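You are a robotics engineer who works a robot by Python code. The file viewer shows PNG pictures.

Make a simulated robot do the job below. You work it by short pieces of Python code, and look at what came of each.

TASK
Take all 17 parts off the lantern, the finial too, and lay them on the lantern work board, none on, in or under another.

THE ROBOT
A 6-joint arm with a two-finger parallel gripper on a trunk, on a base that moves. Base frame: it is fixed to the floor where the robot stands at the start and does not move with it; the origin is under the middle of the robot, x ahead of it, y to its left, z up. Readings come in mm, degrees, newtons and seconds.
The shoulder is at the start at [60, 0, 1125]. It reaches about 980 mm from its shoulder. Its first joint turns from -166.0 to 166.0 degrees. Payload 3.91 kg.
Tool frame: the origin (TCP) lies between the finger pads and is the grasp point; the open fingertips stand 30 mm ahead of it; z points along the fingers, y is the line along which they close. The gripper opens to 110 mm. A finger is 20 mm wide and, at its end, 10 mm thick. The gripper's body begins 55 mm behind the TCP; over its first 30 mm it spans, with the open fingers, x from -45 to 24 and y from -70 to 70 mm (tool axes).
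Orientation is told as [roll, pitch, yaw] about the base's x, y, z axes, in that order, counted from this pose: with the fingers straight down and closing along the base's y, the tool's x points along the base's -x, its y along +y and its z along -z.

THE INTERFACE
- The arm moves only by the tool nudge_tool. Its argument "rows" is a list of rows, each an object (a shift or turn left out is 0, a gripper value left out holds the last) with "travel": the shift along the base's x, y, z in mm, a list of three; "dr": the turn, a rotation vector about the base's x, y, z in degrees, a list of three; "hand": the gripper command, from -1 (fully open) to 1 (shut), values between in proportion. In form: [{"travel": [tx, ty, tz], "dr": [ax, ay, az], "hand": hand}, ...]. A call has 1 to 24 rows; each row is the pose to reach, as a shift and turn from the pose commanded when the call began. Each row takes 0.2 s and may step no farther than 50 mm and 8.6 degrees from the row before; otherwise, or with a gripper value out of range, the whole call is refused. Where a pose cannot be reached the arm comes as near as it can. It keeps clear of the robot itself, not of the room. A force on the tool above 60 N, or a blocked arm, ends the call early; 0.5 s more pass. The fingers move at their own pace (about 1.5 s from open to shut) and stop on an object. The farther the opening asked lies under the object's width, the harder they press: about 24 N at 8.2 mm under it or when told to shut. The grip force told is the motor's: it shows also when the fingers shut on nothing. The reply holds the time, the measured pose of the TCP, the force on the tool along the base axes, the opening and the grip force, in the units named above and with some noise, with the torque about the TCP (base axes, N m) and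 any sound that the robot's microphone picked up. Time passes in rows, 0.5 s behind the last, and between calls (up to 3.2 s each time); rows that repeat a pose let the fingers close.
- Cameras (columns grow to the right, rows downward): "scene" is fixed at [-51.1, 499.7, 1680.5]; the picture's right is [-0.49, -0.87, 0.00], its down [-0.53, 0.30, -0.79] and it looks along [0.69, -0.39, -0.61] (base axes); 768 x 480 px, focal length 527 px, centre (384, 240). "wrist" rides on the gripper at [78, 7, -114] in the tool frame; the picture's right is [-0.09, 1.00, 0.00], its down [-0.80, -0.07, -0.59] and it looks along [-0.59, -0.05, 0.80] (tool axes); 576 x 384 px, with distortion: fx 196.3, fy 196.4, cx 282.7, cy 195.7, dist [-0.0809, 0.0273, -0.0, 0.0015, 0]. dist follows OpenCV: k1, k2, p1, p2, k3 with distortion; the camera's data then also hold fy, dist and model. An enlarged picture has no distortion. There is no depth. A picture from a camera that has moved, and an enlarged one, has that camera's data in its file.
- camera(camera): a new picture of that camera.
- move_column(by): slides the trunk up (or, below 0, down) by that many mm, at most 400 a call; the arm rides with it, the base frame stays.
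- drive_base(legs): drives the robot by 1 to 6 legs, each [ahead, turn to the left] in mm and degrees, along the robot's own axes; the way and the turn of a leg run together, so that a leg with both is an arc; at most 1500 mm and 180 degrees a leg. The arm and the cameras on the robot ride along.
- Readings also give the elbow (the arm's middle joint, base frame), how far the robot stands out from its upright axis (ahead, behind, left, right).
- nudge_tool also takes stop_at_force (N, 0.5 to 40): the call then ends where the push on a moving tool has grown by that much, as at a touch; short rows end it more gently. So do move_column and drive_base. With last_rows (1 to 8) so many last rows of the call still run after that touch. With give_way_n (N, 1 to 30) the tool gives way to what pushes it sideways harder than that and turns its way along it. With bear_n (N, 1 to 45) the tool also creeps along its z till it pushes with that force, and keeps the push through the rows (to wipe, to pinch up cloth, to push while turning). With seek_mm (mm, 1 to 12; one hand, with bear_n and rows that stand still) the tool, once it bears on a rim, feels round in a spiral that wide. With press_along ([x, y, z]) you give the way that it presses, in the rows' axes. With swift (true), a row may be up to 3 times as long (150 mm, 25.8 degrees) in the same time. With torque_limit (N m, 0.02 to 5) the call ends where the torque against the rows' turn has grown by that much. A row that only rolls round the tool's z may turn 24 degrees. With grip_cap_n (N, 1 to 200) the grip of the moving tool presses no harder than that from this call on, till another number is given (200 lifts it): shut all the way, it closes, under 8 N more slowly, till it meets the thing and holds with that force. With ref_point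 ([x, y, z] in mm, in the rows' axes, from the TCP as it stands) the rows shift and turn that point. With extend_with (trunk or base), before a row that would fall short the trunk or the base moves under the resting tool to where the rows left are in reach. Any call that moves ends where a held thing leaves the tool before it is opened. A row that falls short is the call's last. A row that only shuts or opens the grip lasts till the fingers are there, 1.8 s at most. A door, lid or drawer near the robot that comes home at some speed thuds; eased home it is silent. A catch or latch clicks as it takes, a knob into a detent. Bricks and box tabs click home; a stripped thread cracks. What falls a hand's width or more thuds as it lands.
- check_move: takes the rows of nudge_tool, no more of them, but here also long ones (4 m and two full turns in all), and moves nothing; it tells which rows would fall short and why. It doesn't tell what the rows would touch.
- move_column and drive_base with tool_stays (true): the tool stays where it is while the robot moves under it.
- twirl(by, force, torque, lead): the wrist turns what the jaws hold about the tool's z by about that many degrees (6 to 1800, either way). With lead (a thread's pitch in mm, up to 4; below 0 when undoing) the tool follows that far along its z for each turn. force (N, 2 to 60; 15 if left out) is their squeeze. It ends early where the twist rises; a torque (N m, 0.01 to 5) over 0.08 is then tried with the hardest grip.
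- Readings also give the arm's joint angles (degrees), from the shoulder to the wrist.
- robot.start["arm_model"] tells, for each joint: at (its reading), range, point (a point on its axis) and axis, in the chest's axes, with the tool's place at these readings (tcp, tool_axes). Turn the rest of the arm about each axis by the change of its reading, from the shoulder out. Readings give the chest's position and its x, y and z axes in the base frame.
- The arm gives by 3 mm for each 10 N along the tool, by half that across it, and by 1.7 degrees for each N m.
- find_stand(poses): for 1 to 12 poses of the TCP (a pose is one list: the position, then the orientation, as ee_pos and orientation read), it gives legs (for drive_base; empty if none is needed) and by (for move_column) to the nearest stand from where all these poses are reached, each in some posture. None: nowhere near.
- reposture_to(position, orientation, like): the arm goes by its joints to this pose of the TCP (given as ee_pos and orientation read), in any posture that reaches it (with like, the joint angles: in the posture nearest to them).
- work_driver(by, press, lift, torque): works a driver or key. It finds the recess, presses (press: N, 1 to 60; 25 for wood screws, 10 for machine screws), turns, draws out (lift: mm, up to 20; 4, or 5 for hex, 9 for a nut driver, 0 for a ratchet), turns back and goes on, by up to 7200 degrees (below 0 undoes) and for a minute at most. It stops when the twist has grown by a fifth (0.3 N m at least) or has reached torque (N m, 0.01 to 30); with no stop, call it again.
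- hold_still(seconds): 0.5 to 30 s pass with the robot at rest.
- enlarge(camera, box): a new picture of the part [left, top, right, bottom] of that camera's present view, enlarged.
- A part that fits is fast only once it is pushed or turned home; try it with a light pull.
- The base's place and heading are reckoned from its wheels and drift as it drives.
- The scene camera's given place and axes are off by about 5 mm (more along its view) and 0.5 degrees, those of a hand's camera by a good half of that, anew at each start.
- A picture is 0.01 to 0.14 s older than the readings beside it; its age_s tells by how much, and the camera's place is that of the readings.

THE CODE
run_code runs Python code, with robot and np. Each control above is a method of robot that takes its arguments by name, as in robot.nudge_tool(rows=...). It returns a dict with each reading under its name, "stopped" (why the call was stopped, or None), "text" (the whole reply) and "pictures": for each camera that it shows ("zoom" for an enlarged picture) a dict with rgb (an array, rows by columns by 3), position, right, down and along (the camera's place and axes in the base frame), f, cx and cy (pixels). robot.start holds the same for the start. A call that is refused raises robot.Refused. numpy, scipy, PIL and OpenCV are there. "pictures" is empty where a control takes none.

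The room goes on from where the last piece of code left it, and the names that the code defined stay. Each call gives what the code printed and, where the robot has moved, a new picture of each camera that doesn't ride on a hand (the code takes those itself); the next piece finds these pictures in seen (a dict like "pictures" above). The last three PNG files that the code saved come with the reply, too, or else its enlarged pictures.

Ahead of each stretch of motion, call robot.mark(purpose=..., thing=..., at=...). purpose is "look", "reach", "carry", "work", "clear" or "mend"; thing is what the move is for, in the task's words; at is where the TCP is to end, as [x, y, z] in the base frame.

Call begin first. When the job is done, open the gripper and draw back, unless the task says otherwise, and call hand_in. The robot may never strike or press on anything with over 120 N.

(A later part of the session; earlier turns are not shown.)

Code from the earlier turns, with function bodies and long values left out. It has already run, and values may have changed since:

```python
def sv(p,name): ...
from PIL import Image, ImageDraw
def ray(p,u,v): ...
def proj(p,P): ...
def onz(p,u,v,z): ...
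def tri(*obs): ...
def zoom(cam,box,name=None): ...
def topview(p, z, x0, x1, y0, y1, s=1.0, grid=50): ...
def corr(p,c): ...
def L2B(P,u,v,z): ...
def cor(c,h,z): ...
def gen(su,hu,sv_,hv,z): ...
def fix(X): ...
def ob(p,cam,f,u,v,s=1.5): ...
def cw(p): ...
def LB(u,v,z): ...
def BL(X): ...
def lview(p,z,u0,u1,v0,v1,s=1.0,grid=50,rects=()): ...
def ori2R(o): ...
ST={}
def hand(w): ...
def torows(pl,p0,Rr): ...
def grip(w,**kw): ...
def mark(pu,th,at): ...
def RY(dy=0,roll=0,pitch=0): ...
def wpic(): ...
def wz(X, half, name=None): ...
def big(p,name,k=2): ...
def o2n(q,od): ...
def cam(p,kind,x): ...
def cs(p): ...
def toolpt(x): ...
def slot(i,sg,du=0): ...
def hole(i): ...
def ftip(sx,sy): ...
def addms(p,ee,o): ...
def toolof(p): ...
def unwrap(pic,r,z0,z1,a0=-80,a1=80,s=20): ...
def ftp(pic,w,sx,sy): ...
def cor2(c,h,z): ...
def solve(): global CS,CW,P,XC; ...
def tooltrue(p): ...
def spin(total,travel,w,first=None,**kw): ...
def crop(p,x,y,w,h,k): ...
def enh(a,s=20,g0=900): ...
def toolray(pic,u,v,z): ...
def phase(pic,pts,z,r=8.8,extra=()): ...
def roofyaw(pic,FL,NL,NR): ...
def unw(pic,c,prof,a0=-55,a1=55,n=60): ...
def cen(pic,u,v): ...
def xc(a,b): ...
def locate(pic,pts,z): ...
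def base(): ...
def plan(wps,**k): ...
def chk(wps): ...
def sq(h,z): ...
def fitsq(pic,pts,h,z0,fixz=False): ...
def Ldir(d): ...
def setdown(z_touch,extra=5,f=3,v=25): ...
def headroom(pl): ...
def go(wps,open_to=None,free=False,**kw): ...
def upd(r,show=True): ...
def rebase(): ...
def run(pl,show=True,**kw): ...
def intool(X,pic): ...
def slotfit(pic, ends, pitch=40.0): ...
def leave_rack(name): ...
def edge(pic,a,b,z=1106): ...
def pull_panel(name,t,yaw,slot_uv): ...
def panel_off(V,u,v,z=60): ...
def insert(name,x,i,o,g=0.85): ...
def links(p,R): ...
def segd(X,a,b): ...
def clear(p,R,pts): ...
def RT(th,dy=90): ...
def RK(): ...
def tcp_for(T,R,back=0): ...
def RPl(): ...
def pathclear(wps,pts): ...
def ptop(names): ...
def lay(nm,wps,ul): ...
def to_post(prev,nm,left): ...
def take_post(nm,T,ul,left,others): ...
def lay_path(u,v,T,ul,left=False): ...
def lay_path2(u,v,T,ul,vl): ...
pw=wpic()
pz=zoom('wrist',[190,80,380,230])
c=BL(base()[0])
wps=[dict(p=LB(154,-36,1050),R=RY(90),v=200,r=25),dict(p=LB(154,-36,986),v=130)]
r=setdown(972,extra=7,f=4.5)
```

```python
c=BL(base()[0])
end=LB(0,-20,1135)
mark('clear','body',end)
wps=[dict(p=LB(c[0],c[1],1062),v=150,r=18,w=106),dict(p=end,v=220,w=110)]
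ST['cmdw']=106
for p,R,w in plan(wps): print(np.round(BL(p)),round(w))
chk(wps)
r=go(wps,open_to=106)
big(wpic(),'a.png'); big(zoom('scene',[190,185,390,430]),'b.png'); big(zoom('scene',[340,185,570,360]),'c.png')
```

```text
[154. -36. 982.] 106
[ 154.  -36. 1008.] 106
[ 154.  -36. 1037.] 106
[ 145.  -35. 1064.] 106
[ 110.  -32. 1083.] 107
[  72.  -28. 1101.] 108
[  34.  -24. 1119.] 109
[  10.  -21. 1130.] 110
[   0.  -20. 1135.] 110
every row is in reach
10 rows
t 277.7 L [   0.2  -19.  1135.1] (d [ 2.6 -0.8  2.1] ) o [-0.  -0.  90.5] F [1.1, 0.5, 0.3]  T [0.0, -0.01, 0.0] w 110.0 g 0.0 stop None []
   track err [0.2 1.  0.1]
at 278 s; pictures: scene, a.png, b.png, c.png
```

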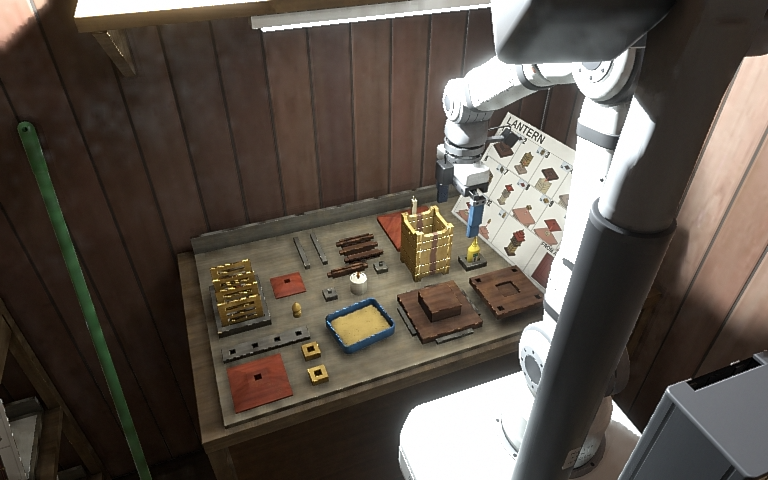

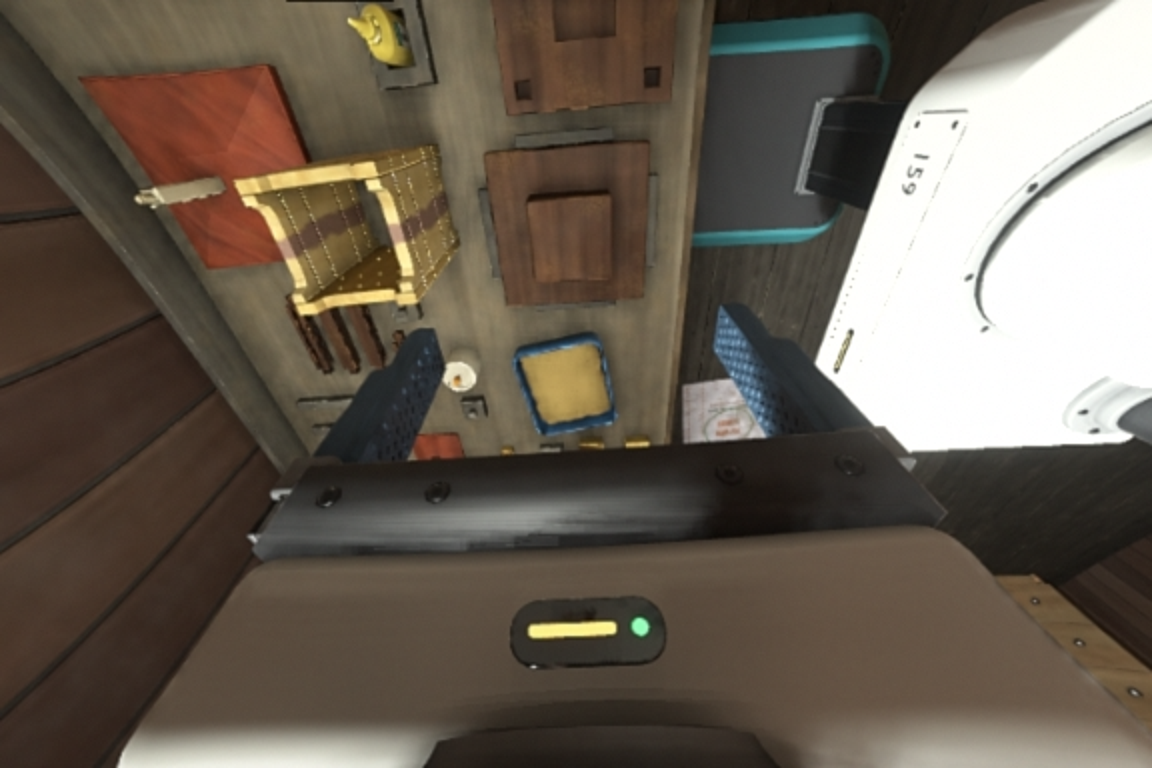

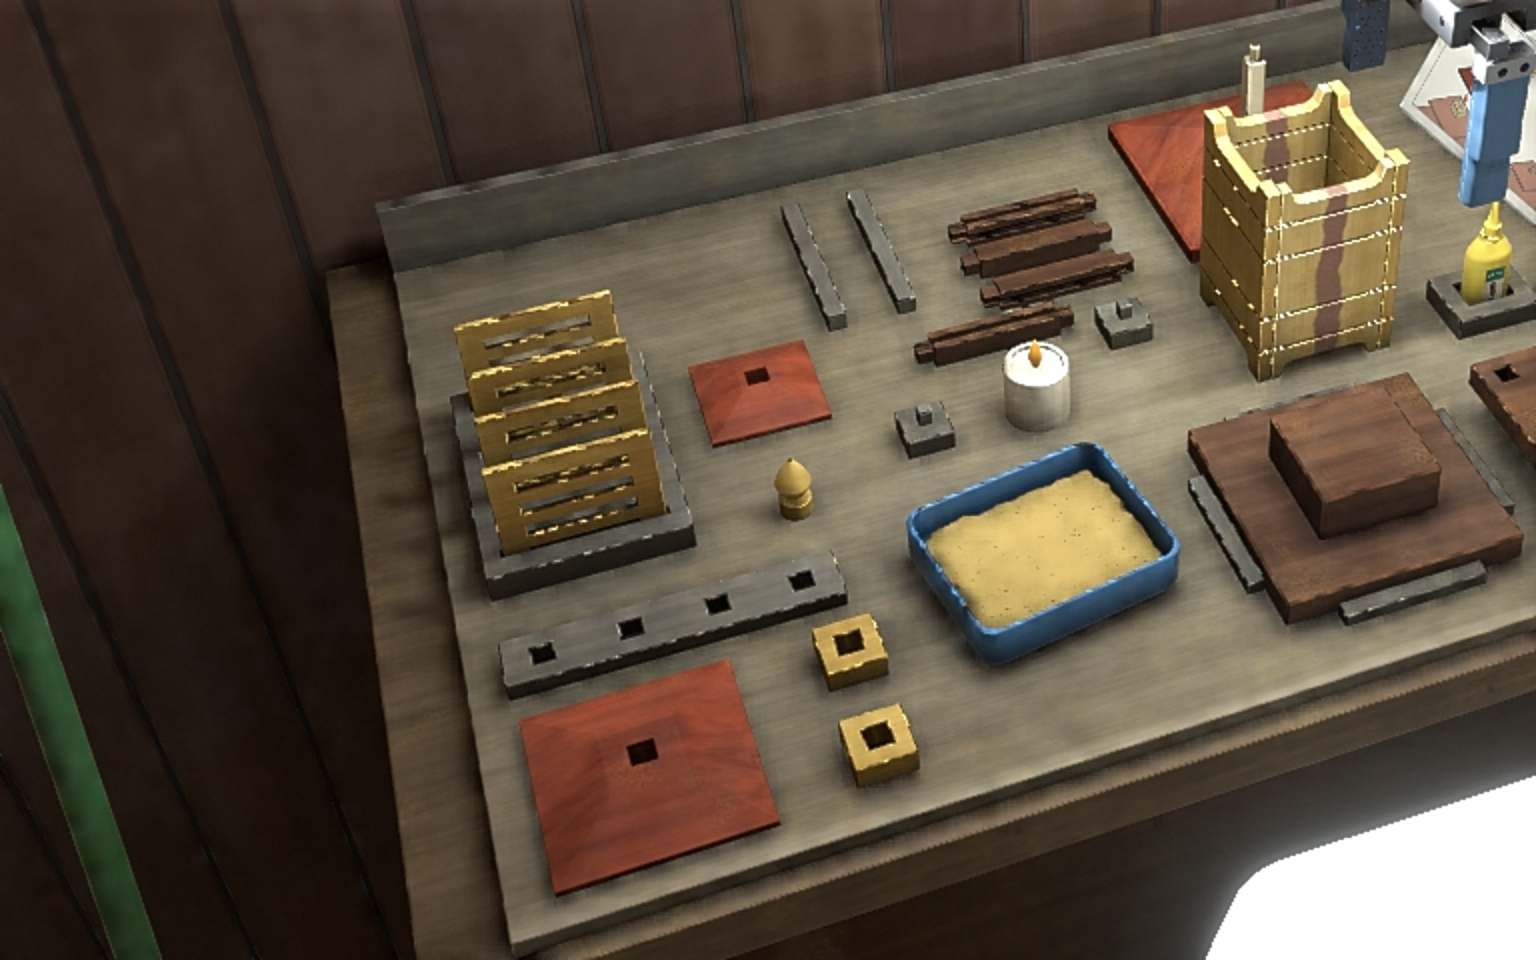

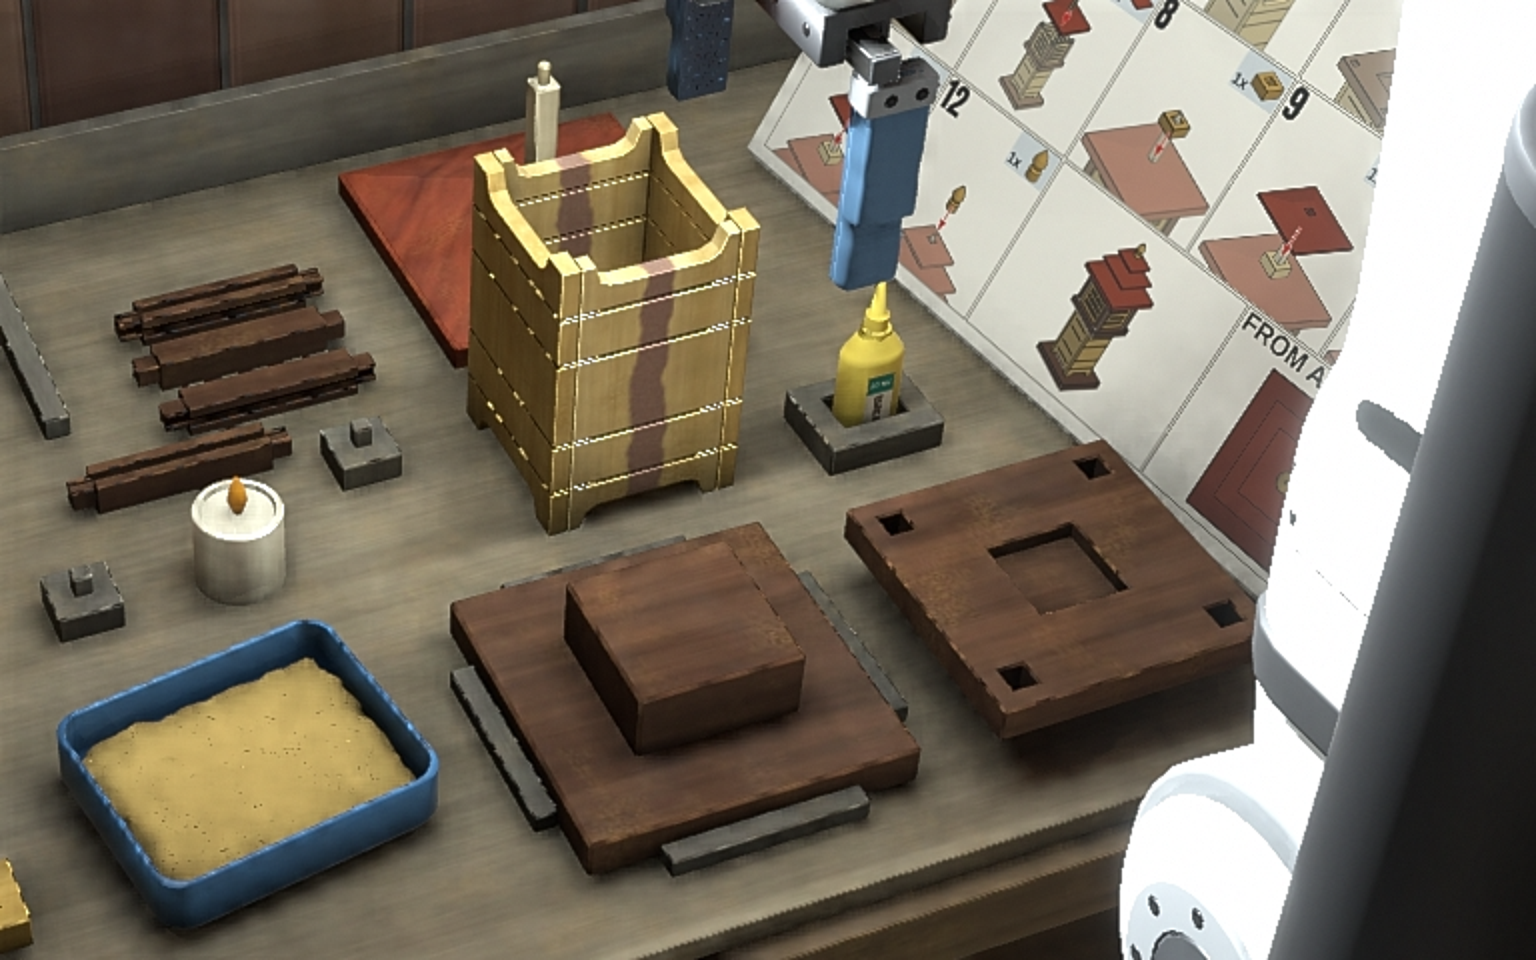

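```python
a=robot.start['pictures']['scene']['rgb'];b=robot.camera(camera='scene')['pictures']['scene']['rgb']
Image.fromarray(np.vstack([a,b])).resize((1152,1440),Image.BICUBIC).save('a.png')
big(zoom('scene',[200,250,290,345]),'b.png',1)
```

```text
at 278 s; pictures: a.png, b.png
```

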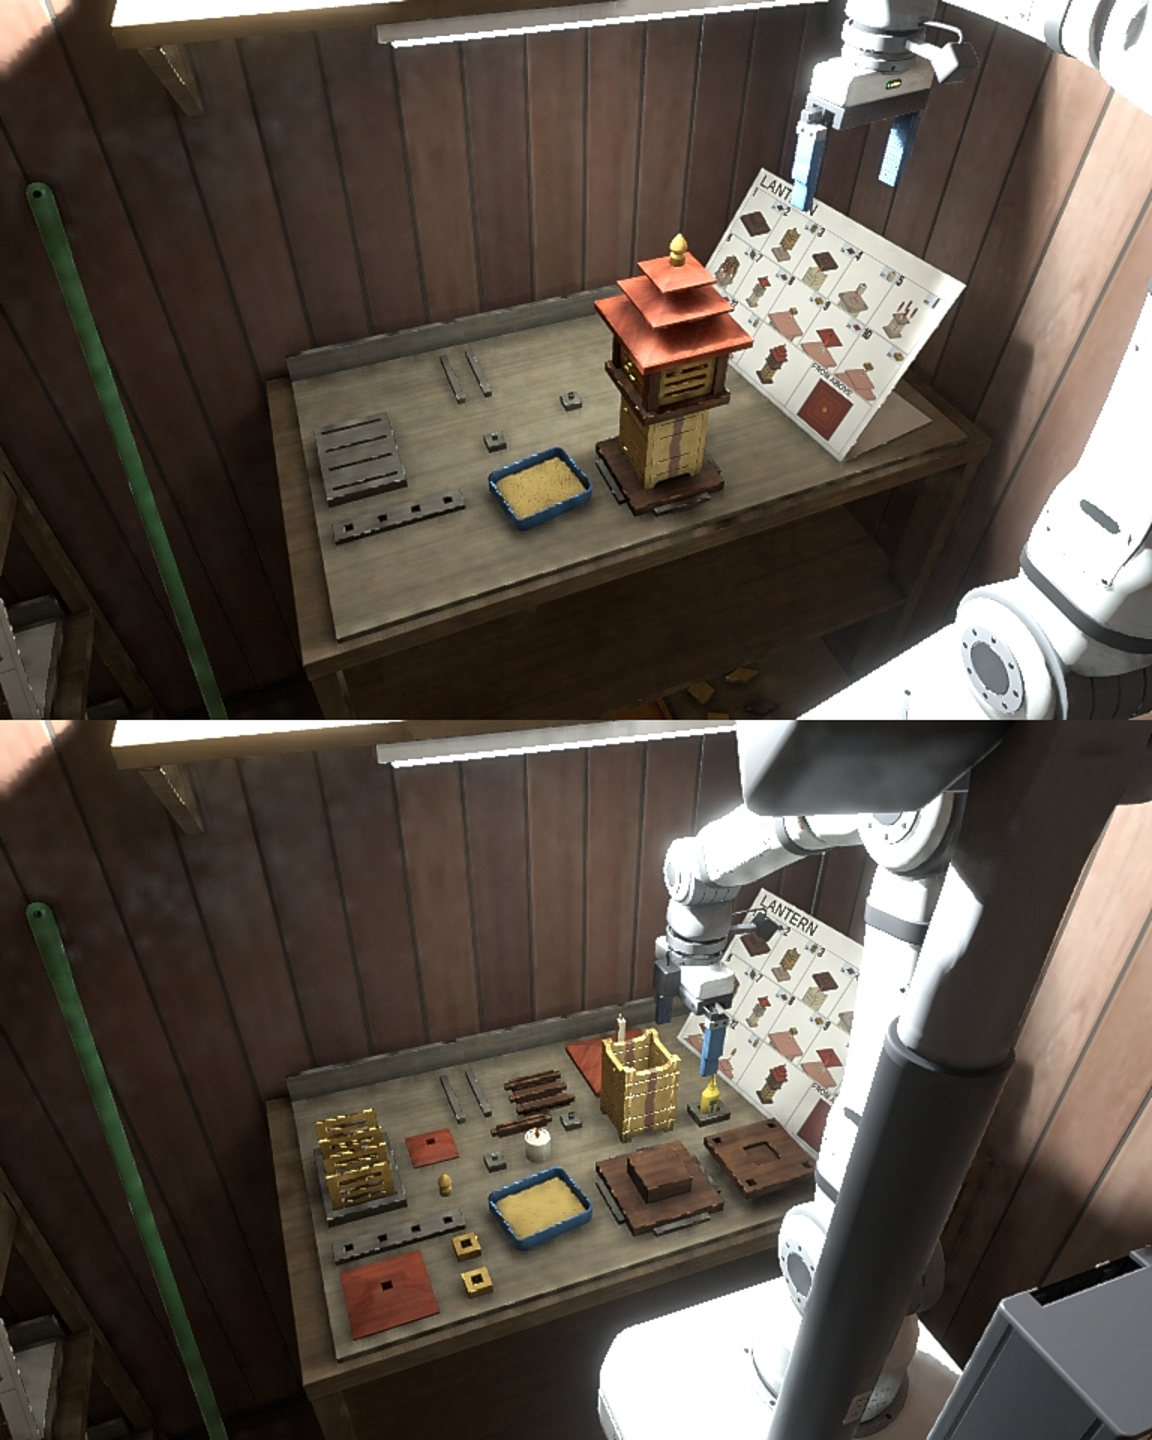

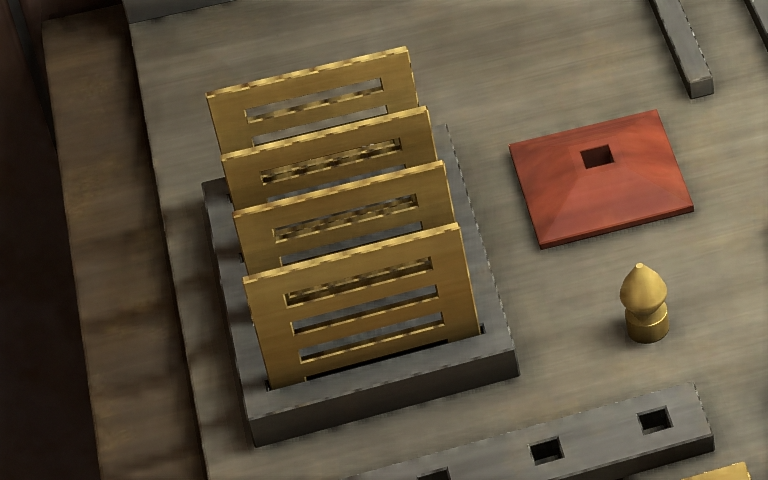

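Request:
hand_in()

```text
Handed in.
```

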